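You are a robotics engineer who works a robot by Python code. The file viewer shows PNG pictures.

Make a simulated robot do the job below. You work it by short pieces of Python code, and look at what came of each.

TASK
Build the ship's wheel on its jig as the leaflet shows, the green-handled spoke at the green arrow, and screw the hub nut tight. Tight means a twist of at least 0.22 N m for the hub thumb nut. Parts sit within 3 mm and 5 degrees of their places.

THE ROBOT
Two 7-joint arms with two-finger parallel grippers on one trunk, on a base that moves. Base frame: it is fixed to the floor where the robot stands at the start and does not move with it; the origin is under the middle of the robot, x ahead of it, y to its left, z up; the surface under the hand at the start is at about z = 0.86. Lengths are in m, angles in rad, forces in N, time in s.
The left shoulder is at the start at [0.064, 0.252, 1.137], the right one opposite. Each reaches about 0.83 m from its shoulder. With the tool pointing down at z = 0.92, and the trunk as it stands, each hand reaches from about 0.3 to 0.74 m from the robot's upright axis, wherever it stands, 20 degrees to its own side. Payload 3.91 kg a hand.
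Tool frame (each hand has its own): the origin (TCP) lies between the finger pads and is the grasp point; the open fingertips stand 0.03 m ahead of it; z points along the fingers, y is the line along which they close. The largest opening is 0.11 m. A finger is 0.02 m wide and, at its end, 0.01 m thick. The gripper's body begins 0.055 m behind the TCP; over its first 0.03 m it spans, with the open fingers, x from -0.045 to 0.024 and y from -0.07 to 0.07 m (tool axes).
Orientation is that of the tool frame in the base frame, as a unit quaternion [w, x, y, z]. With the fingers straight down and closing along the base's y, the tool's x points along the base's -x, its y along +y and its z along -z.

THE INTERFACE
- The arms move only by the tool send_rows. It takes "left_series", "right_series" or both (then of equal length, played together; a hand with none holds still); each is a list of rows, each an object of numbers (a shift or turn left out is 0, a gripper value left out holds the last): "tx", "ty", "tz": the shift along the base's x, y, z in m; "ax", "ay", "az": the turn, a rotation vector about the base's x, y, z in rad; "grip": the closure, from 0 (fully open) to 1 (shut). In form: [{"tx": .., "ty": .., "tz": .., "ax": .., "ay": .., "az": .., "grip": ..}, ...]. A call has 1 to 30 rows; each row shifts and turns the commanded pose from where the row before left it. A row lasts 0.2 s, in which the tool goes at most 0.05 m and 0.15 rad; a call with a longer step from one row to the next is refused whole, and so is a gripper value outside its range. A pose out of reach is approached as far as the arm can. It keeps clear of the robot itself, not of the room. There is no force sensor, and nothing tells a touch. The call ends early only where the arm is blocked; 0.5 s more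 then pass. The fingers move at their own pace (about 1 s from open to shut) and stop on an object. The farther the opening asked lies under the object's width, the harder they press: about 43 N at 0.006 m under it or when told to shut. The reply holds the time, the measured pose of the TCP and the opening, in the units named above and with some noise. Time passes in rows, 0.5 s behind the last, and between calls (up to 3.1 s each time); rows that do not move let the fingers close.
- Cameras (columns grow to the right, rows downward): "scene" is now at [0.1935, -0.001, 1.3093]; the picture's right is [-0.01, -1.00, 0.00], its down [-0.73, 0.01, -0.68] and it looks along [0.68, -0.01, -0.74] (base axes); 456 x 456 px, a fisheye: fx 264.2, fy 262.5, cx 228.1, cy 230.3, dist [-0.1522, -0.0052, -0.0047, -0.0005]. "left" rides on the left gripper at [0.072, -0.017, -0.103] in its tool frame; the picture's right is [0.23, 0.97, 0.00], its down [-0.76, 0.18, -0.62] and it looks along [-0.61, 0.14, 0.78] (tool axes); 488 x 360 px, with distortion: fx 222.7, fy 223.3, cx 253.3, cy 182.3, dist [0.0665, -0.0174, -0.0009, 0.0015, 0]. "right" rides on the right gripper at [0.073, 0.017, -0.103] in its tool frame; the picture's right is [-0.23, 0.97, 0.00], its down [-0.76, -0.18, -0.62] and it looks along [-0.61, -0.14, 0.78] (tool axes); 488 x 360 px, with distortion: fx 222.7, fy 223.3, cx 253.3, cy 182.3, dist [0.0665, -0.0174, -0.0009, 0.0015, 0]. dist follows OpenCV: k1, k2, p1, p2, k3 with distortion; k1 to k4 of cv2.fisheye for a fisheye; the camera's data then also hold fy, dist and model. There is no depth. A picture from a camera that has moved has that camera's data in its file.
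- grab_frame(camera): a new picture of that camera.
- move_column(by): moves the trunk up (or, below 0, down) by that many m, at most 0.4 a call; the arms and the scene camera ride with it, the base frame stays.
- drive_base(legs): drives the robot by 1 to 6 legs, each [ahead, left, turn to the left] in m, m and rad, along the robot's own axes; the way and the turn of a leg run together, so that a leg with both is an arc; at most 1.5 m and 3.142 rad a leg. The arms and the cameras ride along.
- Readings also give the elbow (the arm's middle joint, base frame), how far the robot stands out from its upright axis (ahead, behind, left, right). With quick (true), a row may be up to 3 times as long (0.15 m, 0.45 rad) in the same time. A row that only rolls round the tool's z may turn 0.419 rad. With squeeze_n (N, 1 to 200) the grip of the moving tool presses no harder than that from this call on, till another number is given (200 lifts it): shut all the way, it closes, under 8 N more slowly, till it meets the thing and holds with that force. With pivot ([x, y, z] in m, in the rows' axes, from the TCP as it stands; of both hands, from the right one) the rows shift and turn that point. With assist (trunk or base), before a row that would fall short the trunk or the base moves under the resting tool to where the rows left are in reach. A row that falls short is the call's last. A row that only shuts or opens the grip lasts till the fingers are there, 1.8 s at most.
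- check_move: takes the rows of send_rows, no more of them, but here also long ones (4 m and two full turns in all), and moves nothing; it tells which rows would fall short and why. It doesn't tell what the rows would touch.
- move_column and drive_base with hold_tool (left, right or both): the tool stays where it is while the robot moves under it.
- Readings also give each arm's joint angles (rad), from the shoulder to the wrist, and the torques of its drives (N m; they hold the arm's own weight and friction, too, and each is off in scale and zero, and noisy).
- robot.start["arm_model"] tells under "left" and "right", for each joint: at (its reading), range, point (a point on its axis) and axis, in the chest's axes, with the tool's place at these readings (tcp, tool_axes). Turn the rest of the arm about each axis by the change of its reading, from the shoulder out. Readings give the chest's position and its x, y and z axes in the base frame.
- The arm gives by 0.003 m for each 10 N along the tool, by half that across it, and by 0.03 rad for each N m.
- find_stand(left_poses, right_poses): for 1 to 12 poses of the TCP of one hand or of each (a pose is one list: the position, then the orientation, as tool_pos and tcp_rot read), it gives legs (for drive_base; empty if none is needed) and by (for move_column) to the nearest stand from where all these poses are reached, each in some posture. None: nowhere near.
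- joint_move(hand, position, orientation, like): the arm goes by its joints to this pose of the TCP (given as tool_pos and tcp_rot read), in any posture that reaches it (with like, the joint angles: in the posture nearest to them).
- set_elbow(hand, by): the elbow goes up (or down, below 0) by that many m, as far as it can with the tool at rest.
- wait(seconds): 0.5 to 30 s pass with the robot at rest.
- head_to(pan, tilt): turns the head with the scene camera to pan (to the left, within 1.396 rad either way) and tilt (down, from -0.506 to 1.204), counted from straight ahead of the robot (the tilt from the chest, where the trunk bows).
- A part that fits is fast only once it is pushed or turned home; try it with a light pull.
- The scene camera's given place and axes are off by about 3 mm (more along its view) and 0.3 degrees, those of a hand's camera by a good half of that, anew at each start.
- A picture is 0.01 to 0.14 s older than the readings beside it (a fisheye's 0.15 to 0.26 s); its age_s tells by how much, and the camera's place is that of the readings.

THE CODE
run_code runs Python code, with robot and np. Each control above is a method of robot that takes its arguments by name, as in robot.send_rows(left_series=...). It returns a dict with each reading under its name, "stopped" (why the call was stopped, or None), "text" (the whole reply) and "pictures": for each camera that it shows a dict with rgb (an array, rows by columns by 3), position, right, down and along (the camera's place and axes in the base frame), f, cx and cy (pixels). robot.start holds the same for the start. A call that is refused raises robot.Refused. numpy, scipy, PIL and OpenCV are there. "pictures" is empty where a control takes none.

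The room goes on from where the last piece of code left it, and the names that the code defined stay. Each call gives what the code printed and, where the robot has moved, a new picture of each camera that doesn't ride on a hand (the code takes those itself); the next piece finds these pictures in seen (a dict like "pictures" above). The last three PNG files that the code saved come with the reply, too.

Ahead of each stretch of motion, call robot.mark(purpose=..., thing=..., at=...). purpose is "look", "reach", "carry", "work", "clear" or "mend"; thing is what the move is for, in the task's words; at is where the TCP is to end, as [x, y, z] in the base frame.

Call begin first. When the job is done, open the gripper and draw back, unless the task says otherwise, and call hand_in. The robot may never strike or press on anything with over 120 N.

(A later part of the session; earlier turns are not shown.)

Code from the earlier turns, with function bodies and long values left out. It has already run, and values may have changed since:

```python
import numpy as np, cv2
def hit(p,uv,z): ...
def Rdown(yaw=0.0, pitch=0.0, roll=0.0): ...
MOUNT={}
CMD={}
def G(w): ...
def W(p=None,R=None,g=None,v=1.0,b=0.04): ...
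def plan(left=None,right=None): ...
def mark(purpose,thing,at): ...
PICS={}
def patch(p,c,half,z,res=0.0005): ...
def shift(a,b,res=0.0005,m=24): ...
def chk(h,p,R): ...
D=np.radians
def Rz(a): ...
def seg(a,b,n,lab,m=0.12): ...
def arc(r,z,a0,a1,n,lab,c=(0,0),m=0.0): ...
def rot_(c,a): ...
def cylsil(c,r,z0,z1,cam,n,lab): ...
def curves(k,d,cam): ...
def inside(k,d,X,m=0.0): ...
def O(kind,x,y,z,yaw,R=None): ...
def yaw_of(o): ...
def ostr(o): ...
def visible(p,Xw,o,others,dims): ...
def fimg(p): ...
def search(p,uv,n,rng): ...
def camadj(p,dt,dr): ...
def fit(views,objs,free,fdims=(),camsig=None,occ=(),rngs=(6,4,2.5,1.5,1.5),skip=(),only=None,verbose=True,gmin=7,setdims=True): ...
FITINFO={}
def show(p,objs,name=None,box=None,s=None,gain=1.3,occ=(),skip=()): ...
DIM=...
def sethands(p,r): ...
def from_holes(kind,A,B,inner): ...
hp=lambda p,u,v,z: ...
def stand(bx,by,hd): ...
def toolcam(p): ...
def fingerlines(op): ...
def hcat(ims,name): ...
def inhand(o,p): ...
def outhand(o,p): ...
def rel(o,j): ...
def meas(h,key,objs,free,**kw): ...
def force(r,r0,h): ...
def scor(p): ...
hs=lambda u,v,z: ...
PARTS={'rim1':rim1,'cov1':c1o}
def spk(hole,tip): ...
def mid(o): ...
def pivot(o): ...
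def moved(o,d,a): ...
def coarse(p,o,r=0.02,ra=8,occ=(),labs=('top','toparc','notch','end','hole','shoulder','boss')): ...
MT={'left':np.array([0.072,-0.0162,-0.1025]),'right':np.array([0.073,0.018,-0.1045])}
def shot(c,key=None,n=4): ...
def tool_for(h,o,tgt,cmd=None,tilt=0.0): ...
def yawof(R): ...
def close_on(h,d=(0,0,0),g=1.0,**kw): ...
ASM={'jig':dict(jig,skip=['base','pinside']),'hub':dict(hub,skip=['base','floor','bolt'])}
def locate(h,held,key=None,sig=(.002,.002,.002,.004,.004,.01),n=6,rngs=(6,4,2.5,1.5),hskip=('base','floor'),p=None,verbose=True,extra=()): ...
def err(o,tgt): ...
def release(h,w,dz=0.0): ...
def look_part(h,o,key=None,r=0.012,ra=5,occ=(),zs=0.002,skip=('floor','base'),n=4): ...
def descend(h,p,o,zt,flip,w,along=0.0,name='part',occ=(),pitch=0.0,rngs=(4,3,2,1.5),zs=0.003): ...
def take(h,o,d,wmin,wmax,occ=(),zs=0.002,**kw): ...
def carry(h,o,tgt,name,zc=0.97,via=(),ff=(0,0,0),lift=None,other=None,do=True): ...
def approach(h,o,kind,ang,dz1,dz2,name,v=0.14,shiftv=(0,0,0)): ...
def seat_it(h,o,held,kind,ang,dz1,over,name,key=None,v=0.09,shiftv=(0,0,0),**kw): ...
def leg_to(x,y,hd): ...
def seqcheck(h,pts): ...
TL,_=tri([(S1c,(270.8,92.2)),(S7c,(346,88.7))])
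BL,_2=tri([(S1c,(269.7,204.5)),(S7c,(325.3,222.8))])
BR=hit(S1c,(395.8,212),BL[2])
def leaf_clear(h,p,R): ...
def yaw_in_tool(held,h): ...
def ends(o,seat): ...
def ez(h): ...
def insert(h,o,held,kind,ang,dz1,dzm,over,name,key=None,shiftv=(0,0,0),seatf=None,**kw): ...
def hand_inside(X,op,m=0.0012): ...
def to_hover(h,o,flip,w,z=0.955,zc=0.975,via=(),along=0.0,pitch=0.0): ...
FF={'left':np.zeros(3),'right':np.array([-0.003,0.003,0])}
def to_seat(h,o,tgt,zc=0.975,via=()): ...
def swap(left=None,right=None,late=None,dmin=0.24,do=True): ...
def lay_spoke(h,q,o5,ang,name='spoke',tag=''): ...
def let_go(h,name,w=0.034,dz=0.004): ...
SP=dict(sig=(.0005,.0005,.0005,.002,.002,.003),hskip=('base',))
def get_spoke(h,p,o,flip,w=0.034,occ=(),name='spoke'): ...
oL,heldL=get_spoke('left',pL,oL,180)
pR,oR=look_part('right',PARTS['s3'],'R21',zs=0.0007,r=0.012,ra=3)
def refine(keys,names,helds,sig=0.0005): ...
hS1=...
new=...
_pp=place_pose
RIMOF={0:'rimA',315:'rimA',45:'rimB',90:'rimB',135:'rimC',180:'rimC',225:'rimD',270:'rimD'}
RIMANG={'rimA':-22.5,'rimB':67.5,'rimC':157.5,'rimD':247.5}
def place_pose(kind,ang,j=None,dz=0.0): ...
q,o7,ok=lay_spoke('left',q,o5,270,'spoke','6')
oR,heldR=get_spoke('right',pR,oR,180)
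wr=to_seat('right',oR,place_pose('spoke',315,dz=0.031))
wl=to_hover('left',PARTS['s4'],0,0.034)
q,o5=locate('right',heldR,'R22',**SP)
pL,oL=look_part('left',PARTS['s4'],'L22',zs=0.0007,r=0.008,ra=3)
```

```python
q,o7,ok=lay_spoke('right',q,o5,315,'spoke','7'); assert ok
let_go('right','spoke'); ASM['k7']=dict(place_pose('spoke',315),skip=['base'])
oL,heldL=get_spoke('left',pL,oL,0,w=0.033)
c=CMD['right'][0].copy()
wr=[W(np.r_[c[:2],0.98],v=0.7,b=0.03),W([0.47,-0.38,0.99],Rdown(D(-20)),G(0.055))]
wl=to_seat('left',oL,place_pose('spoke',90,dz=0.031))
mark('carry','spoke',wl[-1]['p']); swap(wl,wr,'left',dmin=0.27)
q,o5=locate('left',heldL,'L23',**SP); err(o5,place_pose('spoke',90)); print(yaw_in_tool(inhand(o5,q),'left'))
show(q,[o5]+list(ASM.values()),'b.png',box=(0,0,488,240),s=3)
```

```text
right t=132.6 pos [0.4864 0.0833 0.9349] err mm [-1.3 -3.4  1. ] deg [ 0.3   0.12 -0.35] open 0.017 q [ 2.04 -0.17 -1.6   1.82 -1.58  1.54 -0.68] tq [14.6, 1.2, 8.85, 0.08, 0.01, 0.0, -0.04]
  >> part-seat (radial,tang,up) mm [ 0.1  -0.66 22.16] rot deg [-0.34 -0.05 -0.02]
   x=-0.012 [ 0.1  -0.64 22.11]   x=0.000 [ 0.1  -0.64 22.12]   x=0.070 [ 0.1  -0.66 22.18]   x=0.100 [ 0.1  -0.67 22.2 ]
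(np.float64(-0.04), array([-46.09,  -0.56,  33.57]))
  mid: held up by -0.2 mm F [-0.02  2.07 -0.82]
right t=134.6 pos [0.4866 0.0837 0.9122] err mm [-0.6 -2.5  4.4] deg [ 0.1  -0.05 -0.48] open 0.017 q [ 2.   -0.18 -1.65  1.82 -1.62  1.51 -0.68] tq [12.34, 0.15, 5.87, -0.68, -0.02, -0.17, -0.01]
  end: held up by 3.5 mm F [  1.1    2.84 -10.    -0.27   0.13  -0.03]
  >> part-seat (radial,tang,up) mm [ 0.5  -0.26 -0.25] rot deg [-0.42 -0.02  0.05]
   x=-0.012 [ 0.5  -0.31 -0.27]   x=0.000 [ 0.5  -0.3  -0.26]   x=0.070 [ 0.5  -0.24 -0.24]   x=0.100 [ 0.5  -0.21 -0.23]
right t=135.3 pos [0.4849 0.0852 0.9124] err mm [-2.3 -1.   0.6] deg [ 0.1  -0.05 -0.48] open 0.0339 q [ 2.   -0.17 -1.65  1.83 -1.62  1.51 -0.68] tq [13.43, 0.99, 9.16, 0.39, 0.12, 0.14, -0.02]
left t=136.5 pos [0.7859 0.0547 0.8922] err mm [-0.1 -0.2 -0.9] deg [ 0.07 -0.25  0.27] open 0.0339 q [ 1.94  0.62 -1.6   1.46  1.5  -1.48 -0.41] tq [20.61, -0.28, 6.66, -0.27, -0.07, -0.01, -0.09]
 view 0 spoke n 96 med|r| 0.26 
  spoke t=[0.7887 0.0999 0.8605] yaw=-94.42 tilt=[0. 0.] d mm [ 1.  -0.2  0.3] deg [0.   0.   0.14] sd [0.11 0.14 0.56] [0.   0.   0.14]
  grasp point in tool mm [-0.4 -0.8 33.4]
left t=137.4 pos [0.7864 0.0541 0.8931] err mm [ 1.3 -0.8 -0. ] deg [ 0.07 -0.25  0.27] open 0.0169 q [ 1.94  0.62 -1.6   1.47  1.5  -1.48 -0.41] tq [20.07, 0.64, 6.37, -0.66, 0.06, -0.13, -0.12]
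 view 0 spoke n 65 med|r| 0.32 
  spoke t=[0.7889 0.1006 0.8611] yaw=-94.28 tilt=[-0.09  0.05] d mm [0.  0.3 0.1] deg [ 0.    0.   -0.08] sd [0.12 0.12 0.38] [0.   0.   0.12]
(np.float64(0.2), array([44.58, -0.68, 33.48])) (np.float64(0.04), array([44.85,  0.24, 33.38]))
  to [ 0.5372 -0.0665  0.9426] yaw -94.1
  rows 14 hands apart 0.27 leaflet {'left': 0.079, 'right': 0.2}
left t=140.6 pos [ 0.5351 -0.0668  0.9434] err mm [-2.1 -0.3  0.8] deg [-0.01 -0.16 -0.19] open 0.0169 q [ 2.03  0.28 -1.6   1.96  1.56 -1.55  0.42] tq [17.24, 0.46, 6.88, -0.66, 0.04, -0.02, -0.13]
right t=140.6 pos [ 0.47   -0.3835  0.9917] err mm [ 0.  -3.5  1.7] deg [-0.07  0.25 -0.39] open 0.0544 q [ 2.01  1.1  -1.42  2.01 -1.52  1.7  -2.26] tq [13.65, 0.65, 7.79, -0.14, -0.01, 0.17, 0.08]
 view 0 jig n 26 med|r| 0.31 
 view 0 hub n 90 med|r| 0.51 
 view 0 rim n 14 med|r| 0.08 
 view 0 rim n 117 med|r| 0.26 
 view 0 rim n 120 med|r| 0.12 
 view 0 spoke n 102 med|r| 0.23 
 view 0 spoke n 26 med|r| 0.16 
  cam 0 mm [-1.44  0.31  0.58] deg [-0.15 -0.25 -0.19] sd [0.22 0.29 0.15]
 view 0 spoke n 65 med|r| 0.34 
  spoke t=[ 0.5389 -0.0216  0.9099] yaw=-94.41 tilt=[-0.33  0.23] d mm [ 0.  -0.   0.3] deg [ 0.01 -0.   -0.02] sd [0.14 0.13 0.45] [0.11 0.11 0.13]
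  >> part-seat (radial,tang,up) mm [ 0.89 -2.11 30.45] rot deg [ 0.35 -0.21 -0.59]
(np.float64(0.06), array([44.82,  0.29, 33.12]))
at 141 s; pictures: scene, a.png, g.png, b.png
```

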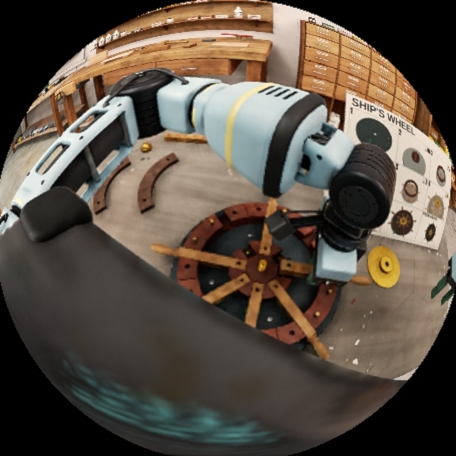

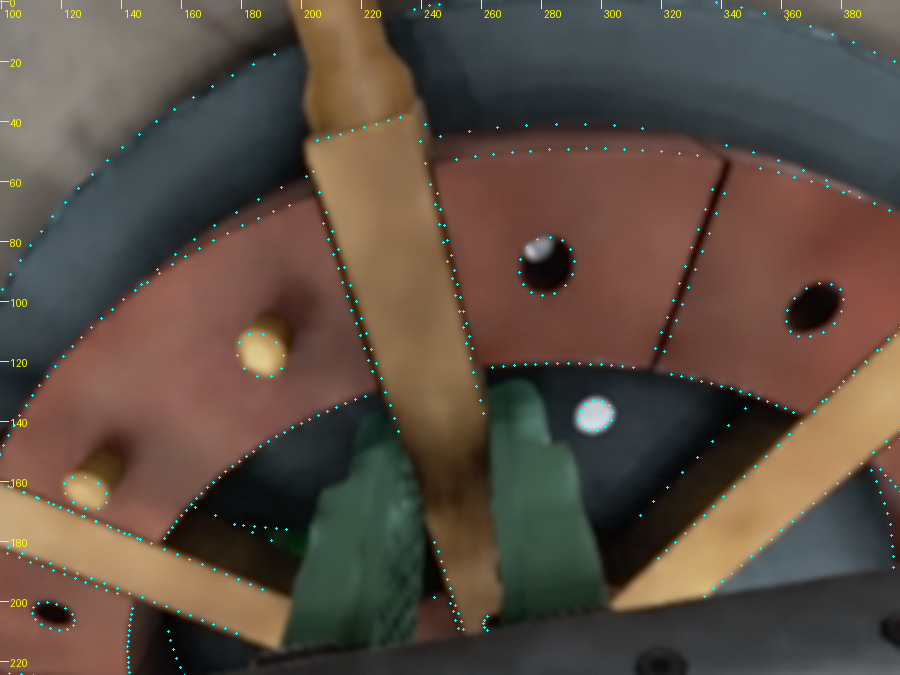

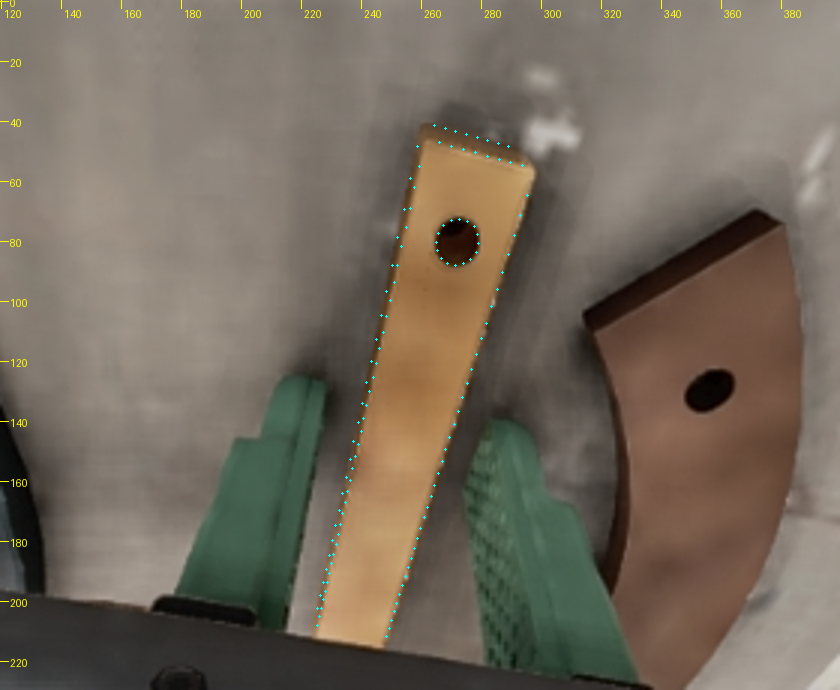

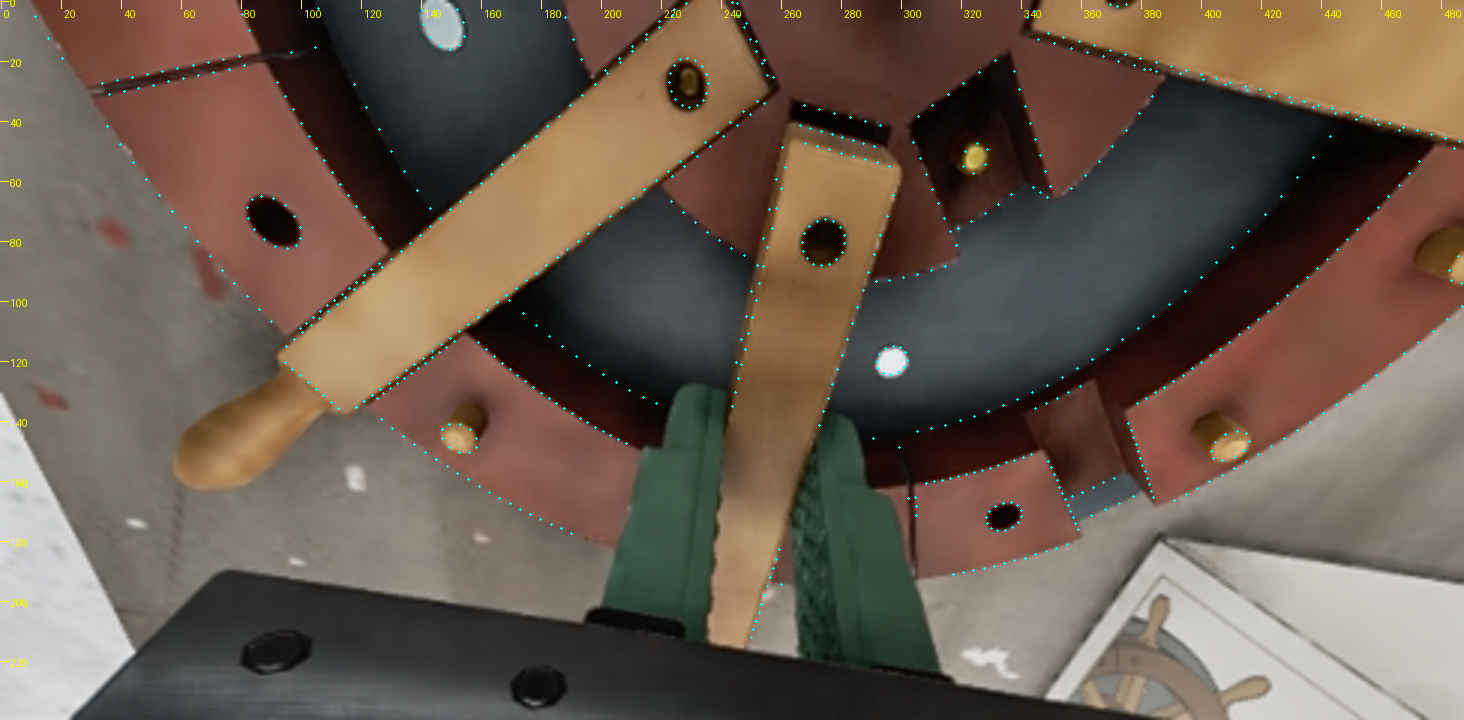

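```python
ASM.update(refine(['L23'],['jig','hub','rimA','rimB','rimC','k1','k4'],[heldL],sig=0.0003))
q,o5=locate('left',heldL,p=PICS['L23'],verbose=False,**SP)
q,o7,ok=lay_spoke('left',q,o5,90,'spoke','2'); assert ok
let_go('left','spoke'); ASM['k2']=dict(place_pose('spoke',90),skip=['base'])
wl=to_hover('left',PARTS['s5'],0,0.036)
mark('reach','spoke',wl[-1]['p']); swap(wl)
pL,oL=look_part('left',PARTS['s5'],'L24',zs=0.0007,r=0.010,ra=3); show(pL,[oL],'b.png',box=(60,0,400,230),s=3)
```

```text
hub   >> part-seat (radial,tang,up) mm [-0.23 -0.24  0.  ] rot deg [ 0.    0.   -0.14]
rimA   >> part-seat (radial,tang,up) mm [-0.03 -0.08  0.  ] rot deg [0.   0.   0.05]
rimB   >> part-seat (radial,tang,up) mm [ 0.01 -0.09  0.  ] rot deg [0.   0.   0.03]
rimC   >> part-seat (radial,tang,up) mm [0.04 0.15 0.  ] rot deg [ 0.    0.   -0.07]
k1   >> part-seat (radial,tang,up) mm [0.37 0.09 0.  ] rot deg [ 0.    0.   -0.01]
k4   >> part-seat (radial,tang,up) mm [0.03 0.1  0.  ] rot deg [0.   0.   0.01]
left t=141.3 pos [ 0.539  -0.0653  0.9321] err mm [-0.2  0.3 -1.4] deg [-0.01 -0.16 -0.05] open 0.0169 q [ 2.02  0.28 -1.61  1.95  1.54 -1.54  0.42] tq [17.45, -0.07, 6.6, -0.12, -0.06, -0.1, -0.02]
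  >> part-seat (radial,tang,up) mm [ 0.22  1.88 21.58] rot deg [ 0.23 -0.18  0.04]
   x=-0.012 [ 0.22  1.84 21.41]   x=0.000 [ 0.22  1.85 21.44]   x=0.070 [ 0.22  1.9  21.66]   x=0.100 [ 0.22  1.92 21.75]
(np.float64(0.07), array([44.83,  0.25, 32.87]))
  mid: held up by -0.4 mm F [-0.53 -0.14 -0.1 ]
left t=143.5 pos [ 0.5381 -0.0658  0.9123] err mm [ 0.7 -0.5  4.3] deg [-0.01 -0.16 -0.01] open 0.0169 q [ 1.98  0.28 -1.64  1.94  1.49 -1.52  0.42] tq [11.33, -0.62, 2.59, -1.02, -0.22, 0.28, -0.14]
  end: held up by 5.8 mm F [  0.38  -3.4  -15.8    0.12   0.17  -0.1 ]
  >> part-seat (radial,tang,up) mm [-0.19  0.01  0.84] rot deg [ 0.29 -0.16 -0.01]
   x=-0.012 [-0.19  0.02  0.68]   x=0.000 [-0.19  0.02  0.71]   x=0.070 [-0.19  0.    0.91]   x=0.100 [-0.19 -0.    0.99]
left t=144.2 pos [ 0.5382 -0.0663  0.9092] err mm [ 0.8 -1.  -2.8] deg [-0.01 -0.16 -0.01] open 0.0344 q [ 1.98  0.28 -1.64  1.95  1.49 -1.51  0.42] tq [17.45, -0.81, 6.64, 0.26, -0.06, -0.06, 0.02]
  rows 15 hands apart 0.32 leaflet {'left': 0.114}
left t=147.7 pos [0.9155 0.2645 0.9544] err mm [ 1.   0.1 -0.6] deg [ 0.32 -0.01  0.36] open 0.0351 q [ 2.03  0.84 -1.53  1.01  1.54 -1.6  -1.07] tq [20.0, 0.55, 5.19, -0.3, -0.05, 0.05, -0.04]
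  coarse 14.0 [-2. -3.] -1.0
 view 0 spoke n 111 med|r| 0.14 {'top': 80, 'hole': 16, 'shoulder': 7, 'end': 8}
  spoke t=[0.9149 0.307  0.8602] yaw=-93.45 tilt=[0. 0.] d mm [-0.2  0.7  0.2] deg [0.   0.   1.24] sd [0.1  0.15 0.52] [0.   0.   0.14]
  in tool mm [-3.  -2.6 95.5] tcp-cmd [0.2 0.1 0.8]
at 148 s; pictures: scene, a.png, b.png
```

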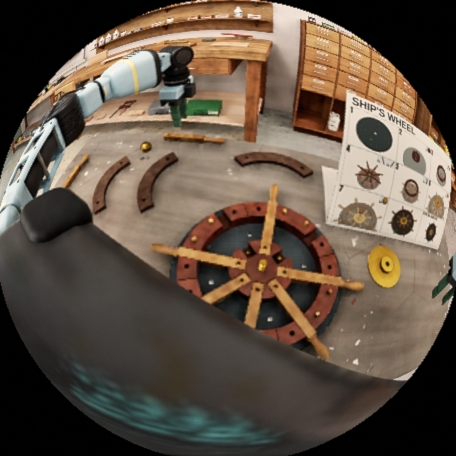

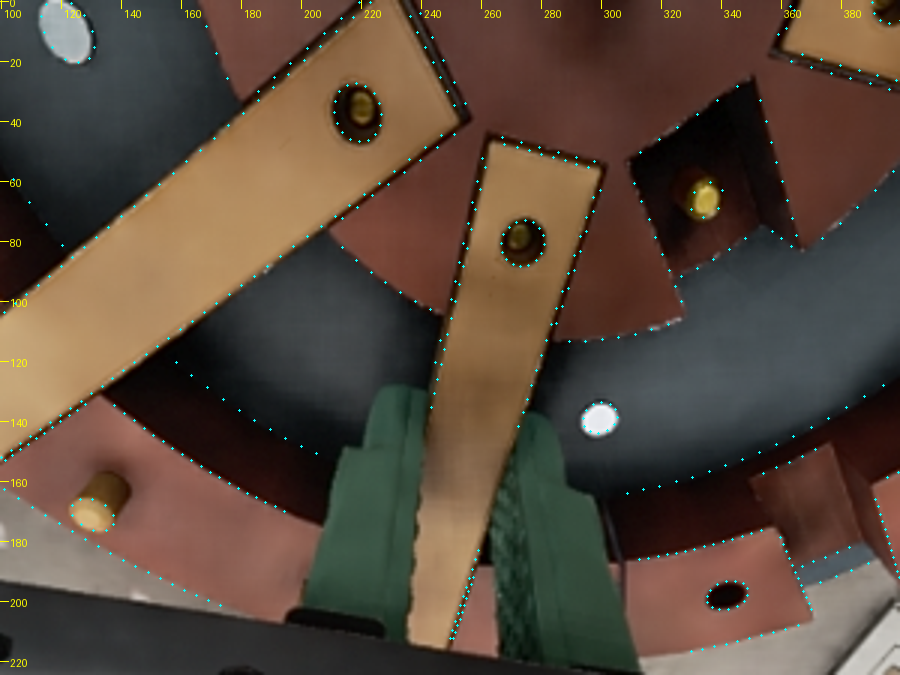

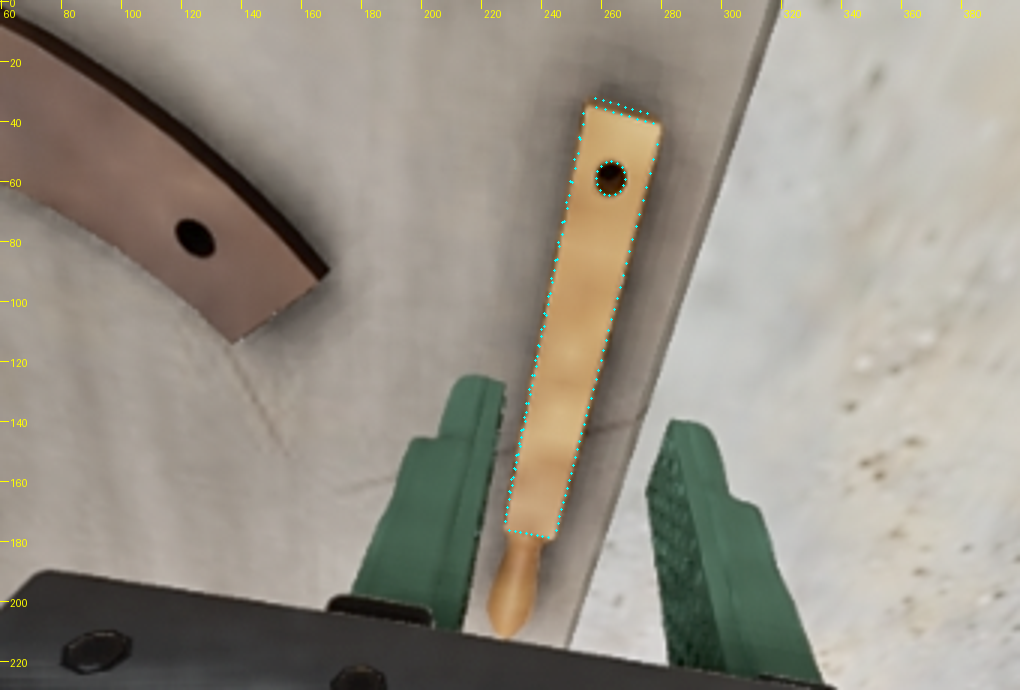

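```python
tip=hit(pL,(228.5,211),0.869); print('handle end',(tip-oL['t'])@oL['R'])
def part_leaf(o,pts):
    X=np.array(pts)@o['R'].T+o['t']; u,v=np.meshgrid(np.linspace(0,1,200),np.linspace(0,1,150)); Y=BL+u.reshape(-1,1)*(BR-BL)+v.reshape(-1,1)*(TL-BL)
    return round(float(np.linalg.norm(X[:,None]-Y[None],axis=-1).min()),4)
HP=[(0.165,y,z) for y in(-.005,.005) for z in(0.004,0.014)]+[(0.148,y,z) for y in(-.008,.008) for z in(0.001,0.017)]
print('seat clearance',part_leaf(place_pose('spoke',135),HP), 'leaflet corner by hand camera',hit(PICS['L23'],(387.5,179),0.865),BL)
oL,heldL=get_spoke('left',pL,oL,0)
wl=to_seat('left',oL,place_pose('spoke',135,dz=0.031),via=[W([0.63,0.04,0.975],Rdown(D(-58)),b=0.08)])
c0,R0_=CMD['left'][:2]; cl=min(part_leaf(dict(t=s[0]+s[1]@R0_.T@(oL['t']-c0),R=s[1]@R0_.T@oL['R']),HP) for s in plan(wl)['left']); print('path clearance',cl); assert cl>0.012
mark('carry','spoke',wl[-1]['p']); swap(wl)
q,o5=locate('left',heldL,'L25',**SP); err(o5,place_pose('spoke',135)); print(yaw_in_tool(inhand(o5,q),'left'))
show(q,[o5]+list(ASM.values()),'b.png',box=(0,0,488,240),s=3)
```

```text
handle end [0.16633204 0.00132014 0.00878227]
seat clearance 0.0079 leaflet corner by hand camera [ 0.67957972 -0.1100823   0.865     ] [ 0.68093853 -0.11099259  0.86482232]
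left t=148.9 pos [0.9105 0.2625 0.8923] err mm [-1.5  0.6 -0.5] deg [ 0.32 -0.01  0.12] open 0.034 q [ 1.94  0.84 -1.58  1.02  1.56 -1.47 -1.05] tq [20.09, 0.58, 5.65, -0.65, 0.02, -0.11, -0.1]
 view 0 spoke n 97 med|r| 0.22 
  spoke t=[0.9171 0.3087 0.8604] yaw=-93.41 tilt=[0. 0.] d mm [2.3 1.7 0.2] deg [0.   0.   0.03] sd [0.11 0.14 0.54] [0.   0.   0.13]
  grasp point in tool mm [ 0.4  1.4 32.3]
left t=149.5 pos [0.9123 0.2618 0.8903] err mm [-1.  -0.1 -2.5] deg [ 0.32 -0.01  0.12] open 0.0169 q [ 1.94  0.83 -1.58  1.01  1.56 -1.47 -1.06] tq [19.68, 1.33, 5.23, 0.08, 0.04, -0.02, 0.01]
 view 0 spoke n 65 med|r| 0.33 
  spoke t=[0.9166 0.3083 0.8609] yaw=-93.34 tilt=[ 0.01 -0.01] d mm [-0.1 -0.4  0.1] deg [ 0.    0.   -0.04] sd [0.13 0.13 0.37] [0.   0.   0.14]
(np.float64(0.04), array([45.41,  1.38, 32.57])) (np.float64(-0.01), array([44.98,  0.14, 32.43]))
  to [ 0.6001 -0.046   0.9425] yaw -48.6
path clearance 0.0244
  rows 14 hands apart 0.36 leaflet {'left': 0.107}
left t=152.7 pos [ 0.6005 -0.0475  0.9415] err mm [ 0.4 -1.5 -1. ] deg [ 0.31 -0.14  0.11] open 0.0169 q [ 2.04  0.39 -1.59  1.87  1.57 -1.56  1.02] tq [18.37, -0.13, 6.87, -0.61, 0.07, -0.11, -0.12]
 view 0 jig n 24 med|r| 0.45 
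 view 0 hub n 79 med|r| 0.39 
 view 0 rim n 111 med|r| 0.27 
 view 0 rim n 122 med|r| 0.23 
 view 0 rim n 46 med|r| 0.13 
 view 0 spoke n 112 med|r| 0.26 
 view 0 spoke n 106 med|r| 0.23 
  cam 0 mm [-0.82  1.16 -0.2 ] deg [-0.06 -0.2  -0.14] sd [0.25 0.25 0.14]
 view 0 spoke n 65 med|r| 0.26 
  spoke t=[ 0.5705 -0.0127  0.9111] yaw=-48.74 tilt=[-0.53  0.07] d mm [ 0.1 -0.1  0.2] deg [ 0.01  0.01 -0.06] sd [0.14 0.11 0.44] [0.11 0.11 0.13]
  >> part-seat (radial,tang,up) mm [ 1.93 -0.97 31.85] rot deg [ 0.36 -0.4  -0.21]
(np.float64(0.05), array([44.83,  0.15, 32.24]))
at 153 s; pictures: scene, g.png, b.png
```

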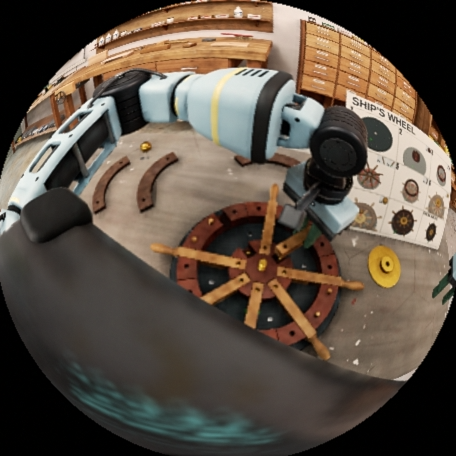

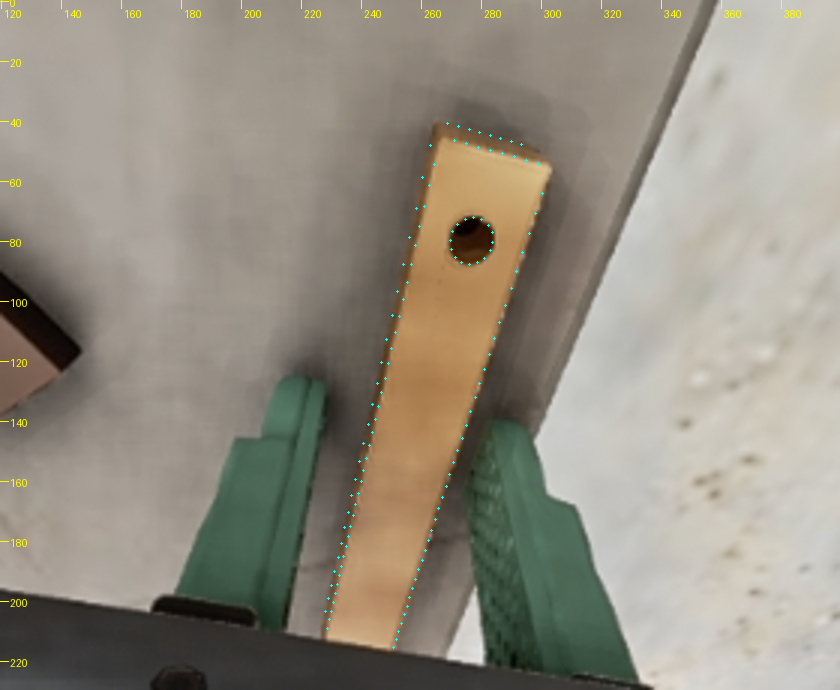

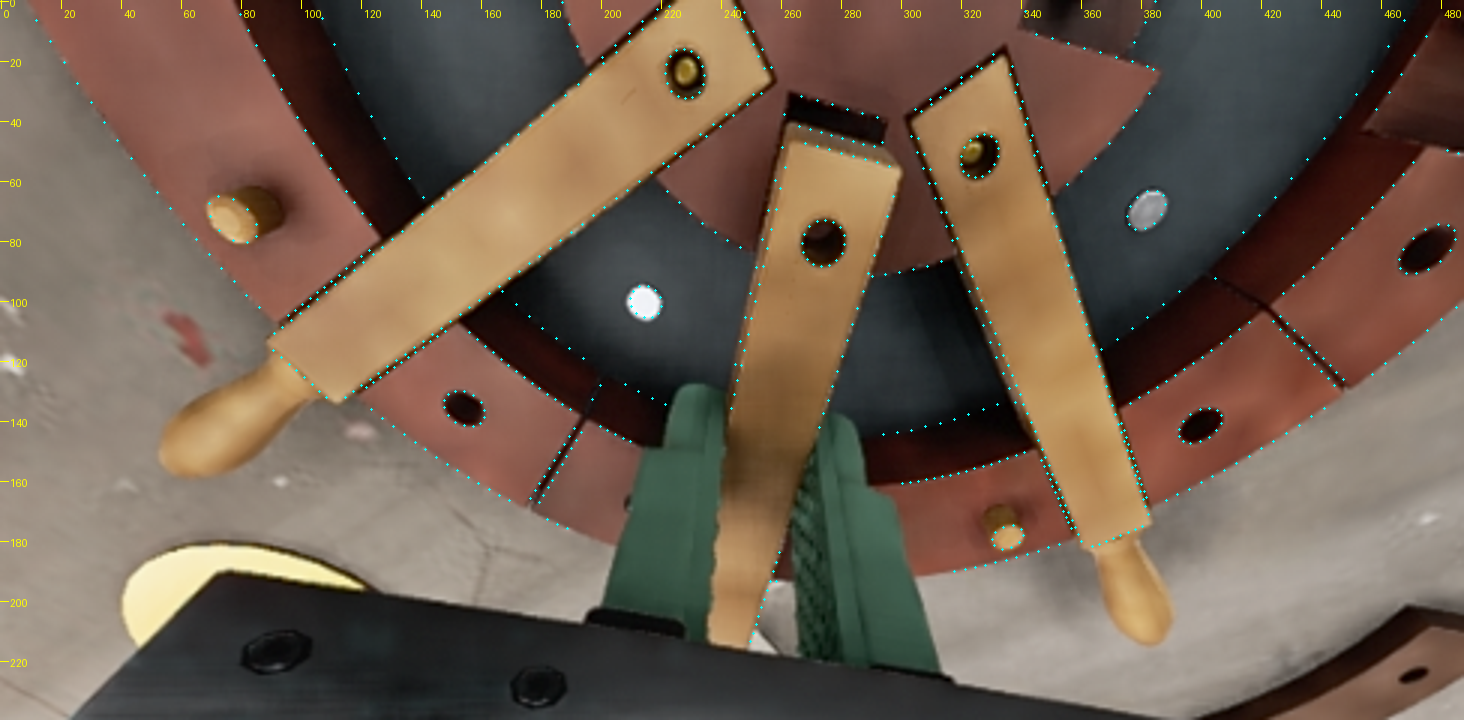

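```python
q,o7,ok=lay_spoke('left',q,o5,135,'spoke','3'); assert ok
let_go('left','spoke'); ASM['k3']=dict(place_pose('spoke',135),skip=['base'])
wl=to_hover('left',PARTS['s6'],0,0.036)
mark('reach','spoke',wl[-1]['p']); swap(wl)
pL,oL=look_part('left',PARTS['s6'],'L26',zs=0.0007,r=0.008,ra=3)
oL,heldL=get_spoke('left',pL,oL,0)
wl=to_seat('left',oL,place_pose('spoke',225,dz=0.031))
mark('carry','spoke',wl[-1]['p']); swap(wl)
q,o5=locate('left',heldL,'L27',**SP); err(o5,place_pose('spoke',225)); print(yaw_in_tool(inhand(o5,q),'left'))
show(q,[o5]+list(ASM.values()),'b.png',box=(0,0,488,240),s=3)
```

```text
left t=153.6 pos [ 0.6011 -0.0448  0.9321] err mm [ 1.5 -0.9 -0. ] deg [ 0.16 -0.2  -0.1 ] open 0.0169 q [ 2.02  0.4  -1.61  1.87  1.55 -1.54  1.01] tq [18.03, 0.07, 6.33, 0.02, 0.02, -0.05, -0.07]
  >> part-seat (radial,tang,up) mm [ 0.25  1.14 21.35] rot deg [ 0.38 -0.36 -0.29]
   x=-0.012 [ 0.25  1.42 20.99]   x=0.000 [ 0.25  1.36 21.07]   x=0.070 [ 0.24  1.01 21.5 ]   x=0.100 [ 0.24  0.86 21.69]
(np.float64(0.05), array([44.86,  0.16, 32.02]))
  mid: held up by -1.0 mm F [ 0.21 -0.89  0.41]
left t=155.6 pos [ 0.5983 -0.0445  0.9111] err mm [-0.3 -0.   4.3] deg [ 0.31 -0.14 -0.03] open 0.0169 q [ 1.99  0.39 -1.62  1.87  1.51 -1.52  1.02] tq [11.38, -1.98, 2.78, -0.02, 0.11, 0.46, 0.03]
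  end: held up by 4.3 mm F [ -2.16  -4.34 -14.48   0.21  -0.06   0.09]
  >> part-seat (radial,tang,up) mm [ 0.02 -0.21  1.26] rot deg [ 0.33 -0.3   0.05]
   x=-0.012 [ 0.02 -0.27  0.96]   x=0.000 [ 0.02 -0.26  1.03]   x=0.070 [ 0.02 -0.19  1.39]   x=0.100 [ 0.02 -0.16  1.54]
left t=156.5 pos [ 0.5992 -0.045   0.9087] err mm [ 0.6 -0.5 -2.1] deg [ 0.31 -0.14 -0.03] open 0.0341 q [ 1.99  0.39 -1.63  1.87  1.5  -1.52  1.03] tq [18.17, 0.48, 7.13, -0.16, 0.03, -0.13, -0.09]
  rows 18 hands apart 0.36 leaflet {'left': 0.104}
left t=160.5 pos [0.7236 0.5802 0.9533] err mm [ 2.1  1.9 -1.7] deg [ 0.23 -0.01 -0.14] open 0.0349 q [ 2.06  1.78 -1.58  1.58  1.56 -1.59  0.12] tq [3.25, -0.2, 6.48, 0.1, -0.08, 0.03, -0.04]
  coarse 14.0 [-2. -2.] -1.0
 view 0 spoke n 96 med|r| 0.25 {'top': 80, 'hole': 6, 'shoulder': 5, 'end': 5}
  spoke t=[0.6743 0.5803 0.8605] yaw=-3.68 tilt=[0. 0.] d mm [-0.3  1.1  0.5] deg [0.  0.  1.2] sd [0.29 0.11 0.64] [0.   0.   0.16]
  in tool mm [ 4.8 -2.3 93.9] tcp-cmd [ 2.8  0.5 -0.6]
left t=161.8 pos [0.7161 0.5771 0.8929] err mm [-0.3  0.2 -0.9] deg [0.35 0.1  0.24] open 0.034 q [ 1.97  1.78 -1.69  1.59  1.58 -1.39  0.14] tq [3.25, 1.4, 6.03, -0.2, 0.05, -0.01, -0.08]
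 view 0 spoke n 80 med|r| 0.16 
  spoke t=[0.6739 0.5802 0.8607] yaw=-3.54 tilt=[0. 0.] d mm [-0.4  0.1  0.2] deg [0.   0.   0.14] sd [0.15 0.13 0.58] [0.   0.   0.15]
  grasp point in tool mm [-2.1  0.7 33.2]
left t=162.3 pos [0.7161 0.5772 0.8927] err mm [-0.3  0.3 -1.1] deg [0.35 0.1  0.24] open 0.0171 q [ 1.97  1.78 -1.69  1.59  1.57 -1.39  0.14] tq [3.4, 0.82, 6.58, -1.12, -0.02, -0.03, -0.06]
 view 0 spoke n 51 med|r| 0.28 
  spoke t=[0.6738 0.5795 0.8605] yaw=-3.35 tilt=[-0.01  0.  ] d mm [ 0.1 -0.1  0.1] deg [0.   0.   0.06] sd [0.13 0.13 0.38] [0.   0.   0.14]
(np.float64(0.07), array([42.94,  0.76, 33.29])) (np.float64(-0.11), array([42.88,  0.01, 33.18]))
  to [0.6056 0.0738 0.9439] yaw 41.0
  rows 16 hands apart 0.47 leaflet {'left': 0.165}
left t=165.9 pos [0.6078 0.0736 0.9426] err mm [ 2.2 -0.2 -1.3] deg [0.03 0.25 0.22] open 0.0169 q [ 2.05  0.77 -1.6   2.18  1.57 -1.55  2.51] tq [15.11, -0.55, 5.94, -0.11, -0.01, -0.13, -0.05]
 view 0 jig n 24 med|r| 0.32 
 view 0 hub n 90 med|r| 0.44 
 view 0 rim n 48 med|r| 0.10 
 view 0 rim n 116 med|r| 0.16 
 view 0 rim n 119 med|r| 0.23 
 view 0 spoke n 112 med|r| 0.32 
 view 0 spoke n 112 med|r| 0.24 
 view 0 spoke n 44 med|r| 0.42 
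  cam 0 mm [-2.05 -0.65 -1.2 ] deg [-0.09 -0.18 -0.17] sd [0.26 0.23 0.12]
 view 0 spoke n 51 med|r| 0.19 
  spoke t=[0.5743 0.0443 0.9117] yaw=41.12 tilt=[-0.13  0.41] d mm [-0.   0.1  0.1] deg [-0.    0.    0.02] sd [0.12 0.16 0.47] [0.11 0.11 0.13]
  >> part-seat (radial,tang,up) mm [-0.35 -1.7  32.  ] rot deg [-0.39  0.17 -0.21]
(np.float64(-0.14), array([42.86,  0.06, 33.05]))
at 166 s; pictures: scene, a.png, g.png, b.png
```

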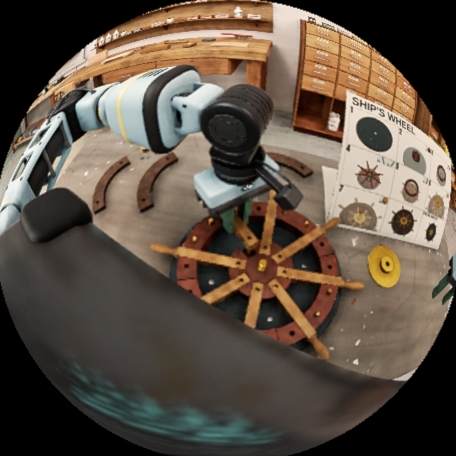

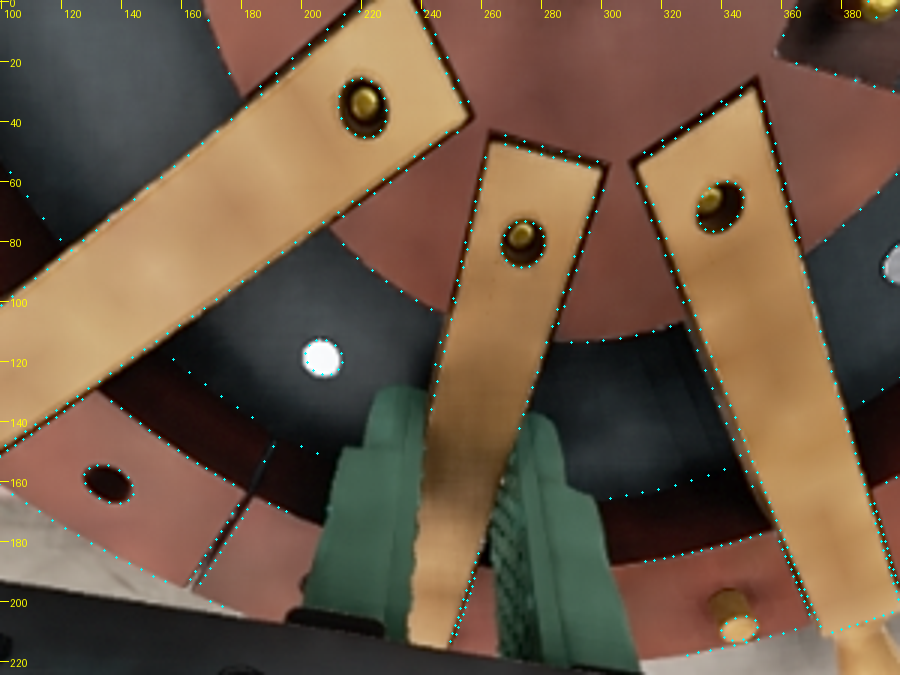

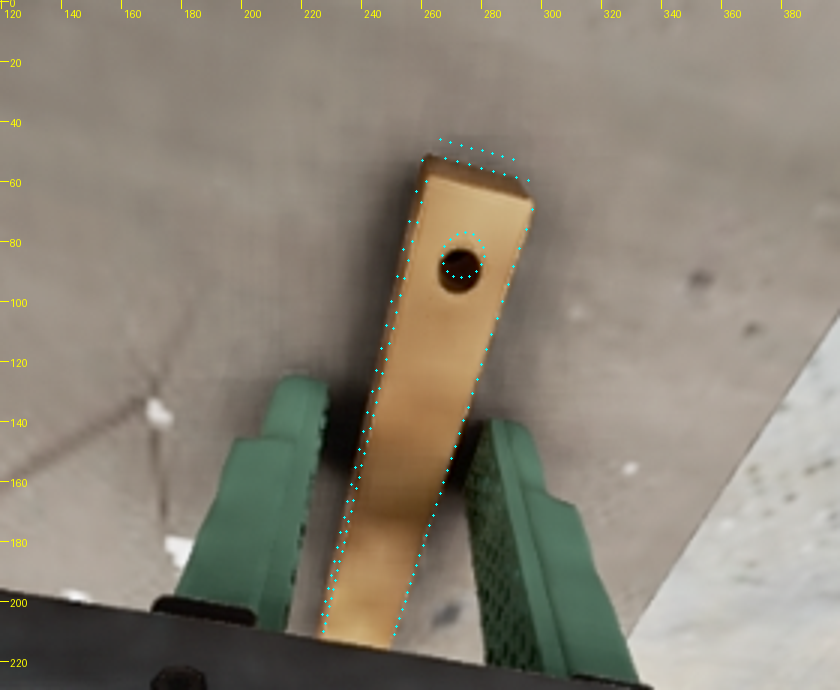

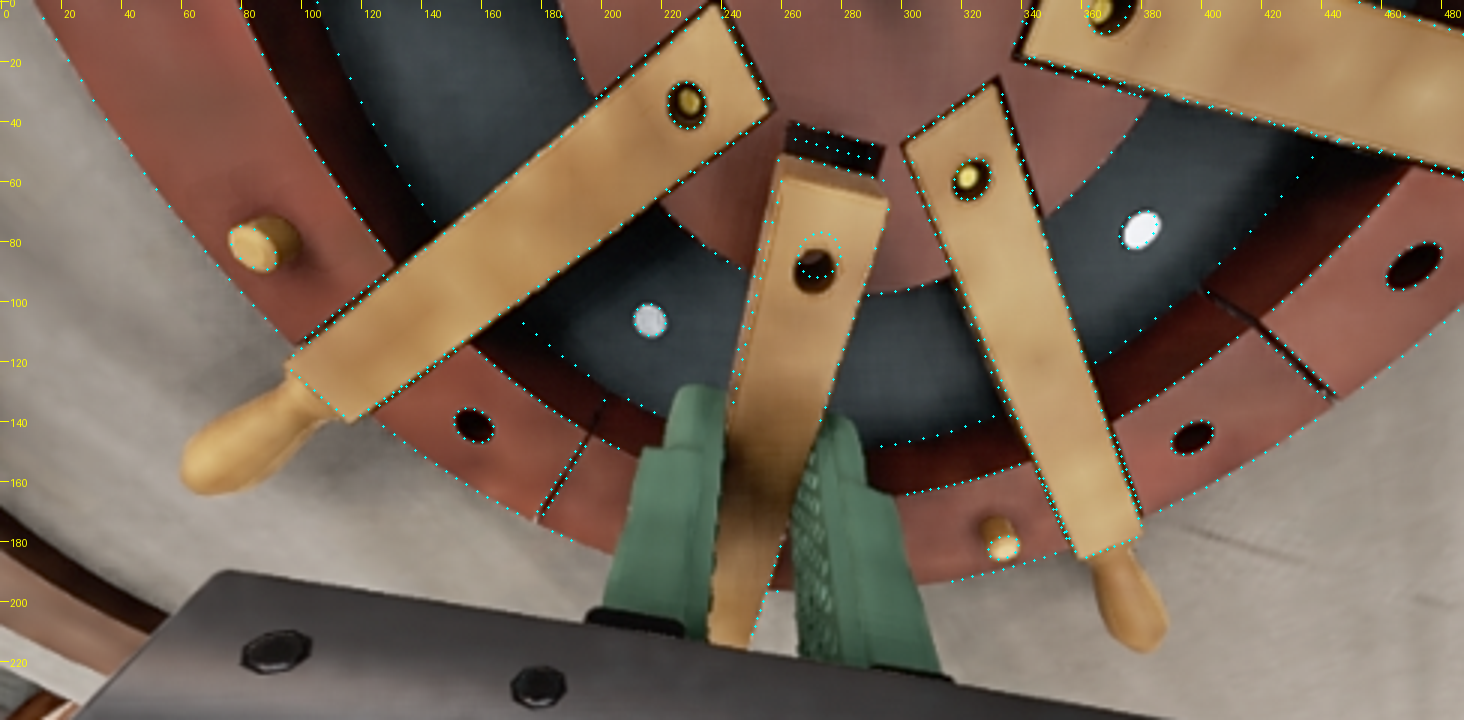

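```python
o=dict(o5,t=o5['t']+o5['R'][:,0]*0.0027)
(o5,),_=fit([q],[o],[[.001,.001,.0004,0,0,.002]],skip=['base'],rngs=(2,1.5),verbose=2); heldL=inhand(o5,q); print(yaw_in_tool(heldL,'left')); err(o5,place_pose('spoke',225))
show(q,[o5],'b.png',box=(220,20,330,150),s=5)
assert (FITINFO['M'][0][6]=='hole').sum()>=15
q,o7,ok=lay_spoke('left',q,o5,225,'spoke','5'); print(ok)
```

```text
view 0 spoke n 60 med|r| 0.25 {'top': 36, 'hole': 16, 'end': 8}
  spoke t=[0.5763 0.0461 0.9118] yaw=41.12 tilt=[-0.13  0.41] d mm [-0.  -0.   0.1] deg [0. 0. 0.] sd [0.12 0.15 0.38] [0.  0.  0.1]
(np.float64(-0.14), array([40.19,  0.06, 32.97]))
  >> part-seat (radial,tang,up) mm [ 2.33 -1.71 32.06] rot deg [-0.39  0.17 -0.2 ]
left t=166.6 pos [0.6048 0.0735 0.932 ] err mm [ 2.1 -0.1 -1.3] deg [ 0.03  0.25 -0.09] open 0.0169 q [ 2.02  0.77 -1.61  2.18  1.54 -1.54  2.52] tq [14.77, -0.52, 5.99, -0.93, -0.11, 0.0, -0.11]
  >> part-seat (radial,tang,up) mm [-0.11 -0.33 21.24] rot deg [-0.32  0.09 -0.18]
   x=-0.012 [-0.11 -0.15 21.33]   x=0.000 [-0.11 -0.19 21.31]   x=0.070 [-0.11 -0.41 21.2 ]   x=0.100 [-0.11 -0.5  21.15]
(np.float64(-0.2), array([40.16,  0.02, 32.84]))
  mid: held up by -0.1 mm F [-2.27  1.67  2.54]
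left t=168.5 pos [0.6042 0.0738 0.9132] err mm [ 1.6 -0.1  5.1] deg [-0.08  0.21  0.19] open 0.0169 q [ 1.98  0.76 -1.63  2.17  1.49 -1.51  2.53] tq [10.11, 0.45, 3.03, -0.07, -0.38, 0.29, -0.02]
  end: held up by 6.4 mm F [ -1.89   1.3  -11.58  -0.47  -0.36   0.08]
  >> part-seat (radial,tang,up) mm [ 0.21 -0.04  0.68] rot deg [-0.31  0.08  0.26]
   x=-0.012 [ 0.21 -0.3   0.76]   x=0.000 [ 0.21 -0.24  0.74]   x=0.070 [0.21 0.07 0.65]   x=0.100 [0.21 0.21 0.6 ]
True
at 169 s; pictures: scene, b.png, a.png
```

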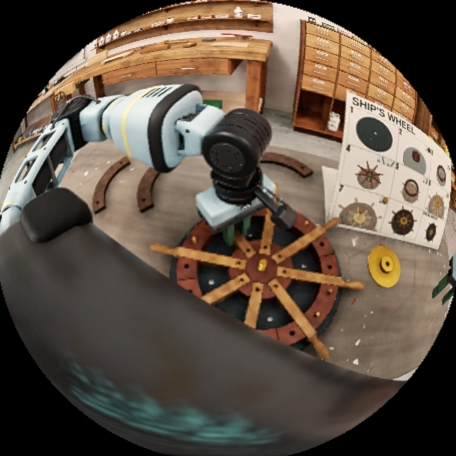

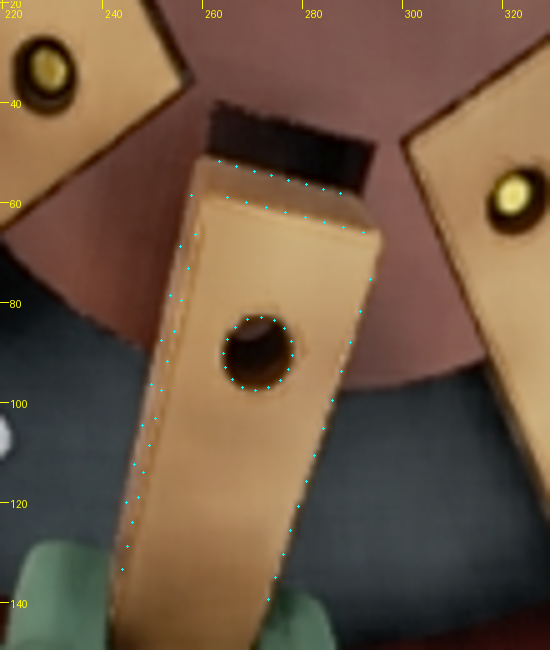

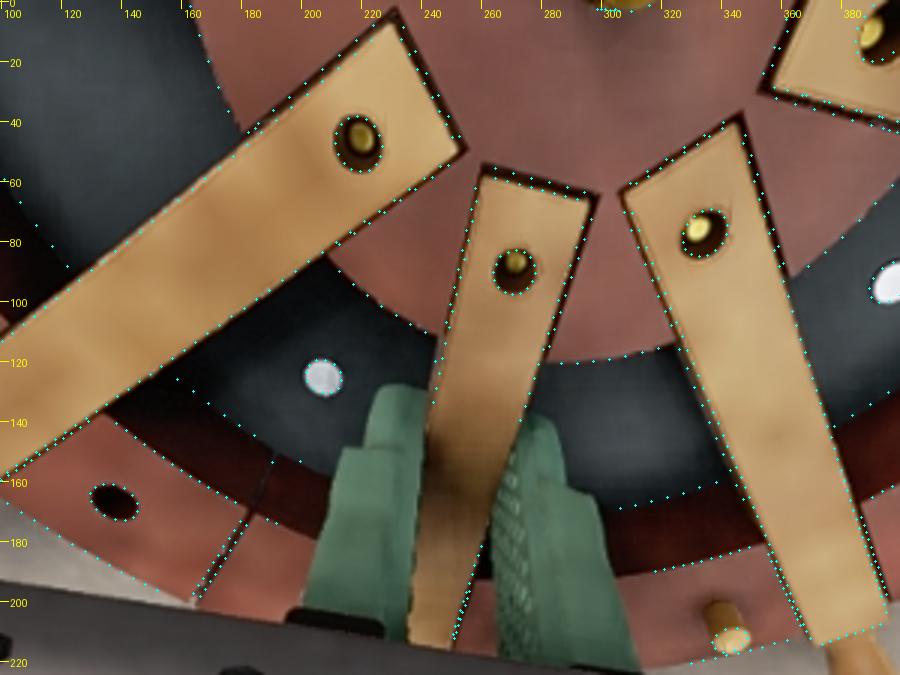

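```python
let_go('left','spoke'); ASM['k5']=dict(place_pose('spoke',225),skip=['base'])
DIM['cover'].update(Ri=0.108,Ro=0.1418,al=0.7798,ah=D(34),hr=0.0046,H=0.010)
c4=coarse(PICS['L22'],PARTS['cov4'],0.008,3); (PARTS['cov4'],),_=fit([PICS['L22']],[c4],[[.004,.004,0,0,0,.02]],skip=['base'],rngs=(3,2,1.5))
wl=to_hover('left',PARTS['cov4'],90,0.056)
mark('reach','cover piece',wl[-1]['p']); swap(wl)
pL,oL=look_part('left',PARTS['cov4'],'L28',r=0.008,ra=3)
cs=[.001,.001,.0007,.001,.001,.003]
c2=dict(PARTS['cov2'],views=[2]); c2=dict(coarse(PICS['L10'],c2,0.004,2),views=[2]); c1=dict(PARTS['cov1'],views=[3])
os_,vs=fit([pL,PICS['L22'],PICS['L10'],PICS['L20']],[dict(oL,t=np.r_[oL['t'][:2],0.86],views=[0,1]),c2,c1],[[.003,.003,0,0,0,.01]]*3,[('cover',k) for k in ['Ri','Ro','H','al','hr','ah']],camsig=[cs]*4,rngs=(3,2,1.5),setdims=False)
show(vs[0],[os_[0]],'b.png',box=(100,0,400,230),s=4)
```

```text
left t=169.2 pos [0.6052 0.0728 0.9099] err mm [ 2.6 -1.1 -2.2] deg [0.03 0.25 0.19] open 0.0339 q [ 1.98  0.76 -1.63  2.18  1.48 -1.51  2.53] tq [14.68, 0.24, 6.06, 0.73, -0.06, 0.06, -0.01]
  coarse 14.0 [-5. -2.] -2.0
 view 0 cover n 108 med|r| 0.21 
  cover t=[0.737 0.014 0.86 ] yaw=-2.83 tilt=[0. 0.] d mm [1.6 1.6 0. ] deg [0.   0.   2.35] sd [0.16 0.22 0.  ] [0.   0.   0.17]
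  rows 10 hands apart 0.47 leaflet {'left': 0.037}
left t=171.8 pos [0.8632 0.0095 0.952 ] err mm [ 1.4  1.6 -3. ] deg [-0.08  0.08  0.08] open 0.0562 q [ 2.05  0.35 -1.59  0.9   1.59 -1.57  2.46] tq [23.5, 0.73, 4.64, -0.59, -0.06, 0.02, -0.03]
  coarse 12.5 [1. 2.] -1.0
 view 0 cover n 172 med|r| 0.30 {'top': 131, 'hole': 28, 'end': 13}
  cover t=[0.7386 0.0166 0.8629] yaw=-3.20 tilt=[0. 0.] d mm [ 0.5 -0.2  2.9] deg [0.   0.   0.63] sd [0.1  0.21 0.37] [0.   0.   0.11]
  in tool mm [-0.8  0.8 93.2] tcp-cmd [2.4 1.  1.1]
  coarse 12.5 [-1. -1.] 1.0
 view 0 cover n 196 med|r| 0.35 
 view 1 cover n 138 med|r| 0.15 
 view 2 cover n 116 med|r| 0.12 
 view 3 cover n 65 med|r| 0.15 
  cover t=[0.7375 0.0157 0.86  ] yaw=-3.11 tilt=[0. 0.] d mm [-1.  -0.7  0. ] deg [0.   0.   0.09] sd [0.73 0.72 0.  ] [0.   0.   0.14]
  cover t=[0.725  0.3067 0.86  ] yaw=89.23 tilt=[0. 0.] d mm [-0.2  0.6  0. ] deg [ 0.    0.   -0.85] sd [1.03 1.03 0.  ] [0.   0.   0.23]
  cover t=[0.5732 0.4544 0.86  ] yaw=152.41 tilt=[0. 0.] d mm [-0.3 -1.   0. ] deg [ 0.    0.   -0.12] sd [1.06 1.05 0.  ] [0.   0.   0.37]
  cam 0 mm [-1.   -0.71 -0.49] deg [-0.02  0.01  0.05] sd [0.74 0.75 0.51]
  cam 1 mm [ 1.11  0.79 -0.  ] deg [ 0.01 -0.01  0.09] sd [0.74 0.76 0.52]
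  cam 2 mm [ 0.02 -0.07 -0.24] deg [0.   0.   0.07] sd [0.95 0.95 0.59]
  cam 3 mm [0.03 0.11 0.06] deg [ 0.   -0.    0.01] sd [0.95 0.95 0.62]
  dims {'cover.Ri': (np.float64(0.108), np.float64(0.00014)), 'cover.Ro': (np.float64(0.14162), np.float64(0.00015)), 'cover.H': (np.float64(0.0119), np.float64(0.00037)), 'cover.al': (np.float64(0.78276), np.float64(0.00269)), 'cover.hr': (np.float64(0.00462), np.float64(8e-05)), 'cover.ah': (np.float64(0.59522), np.float64(0.00224))}
at 172 s; pictures: scene, b.png
```

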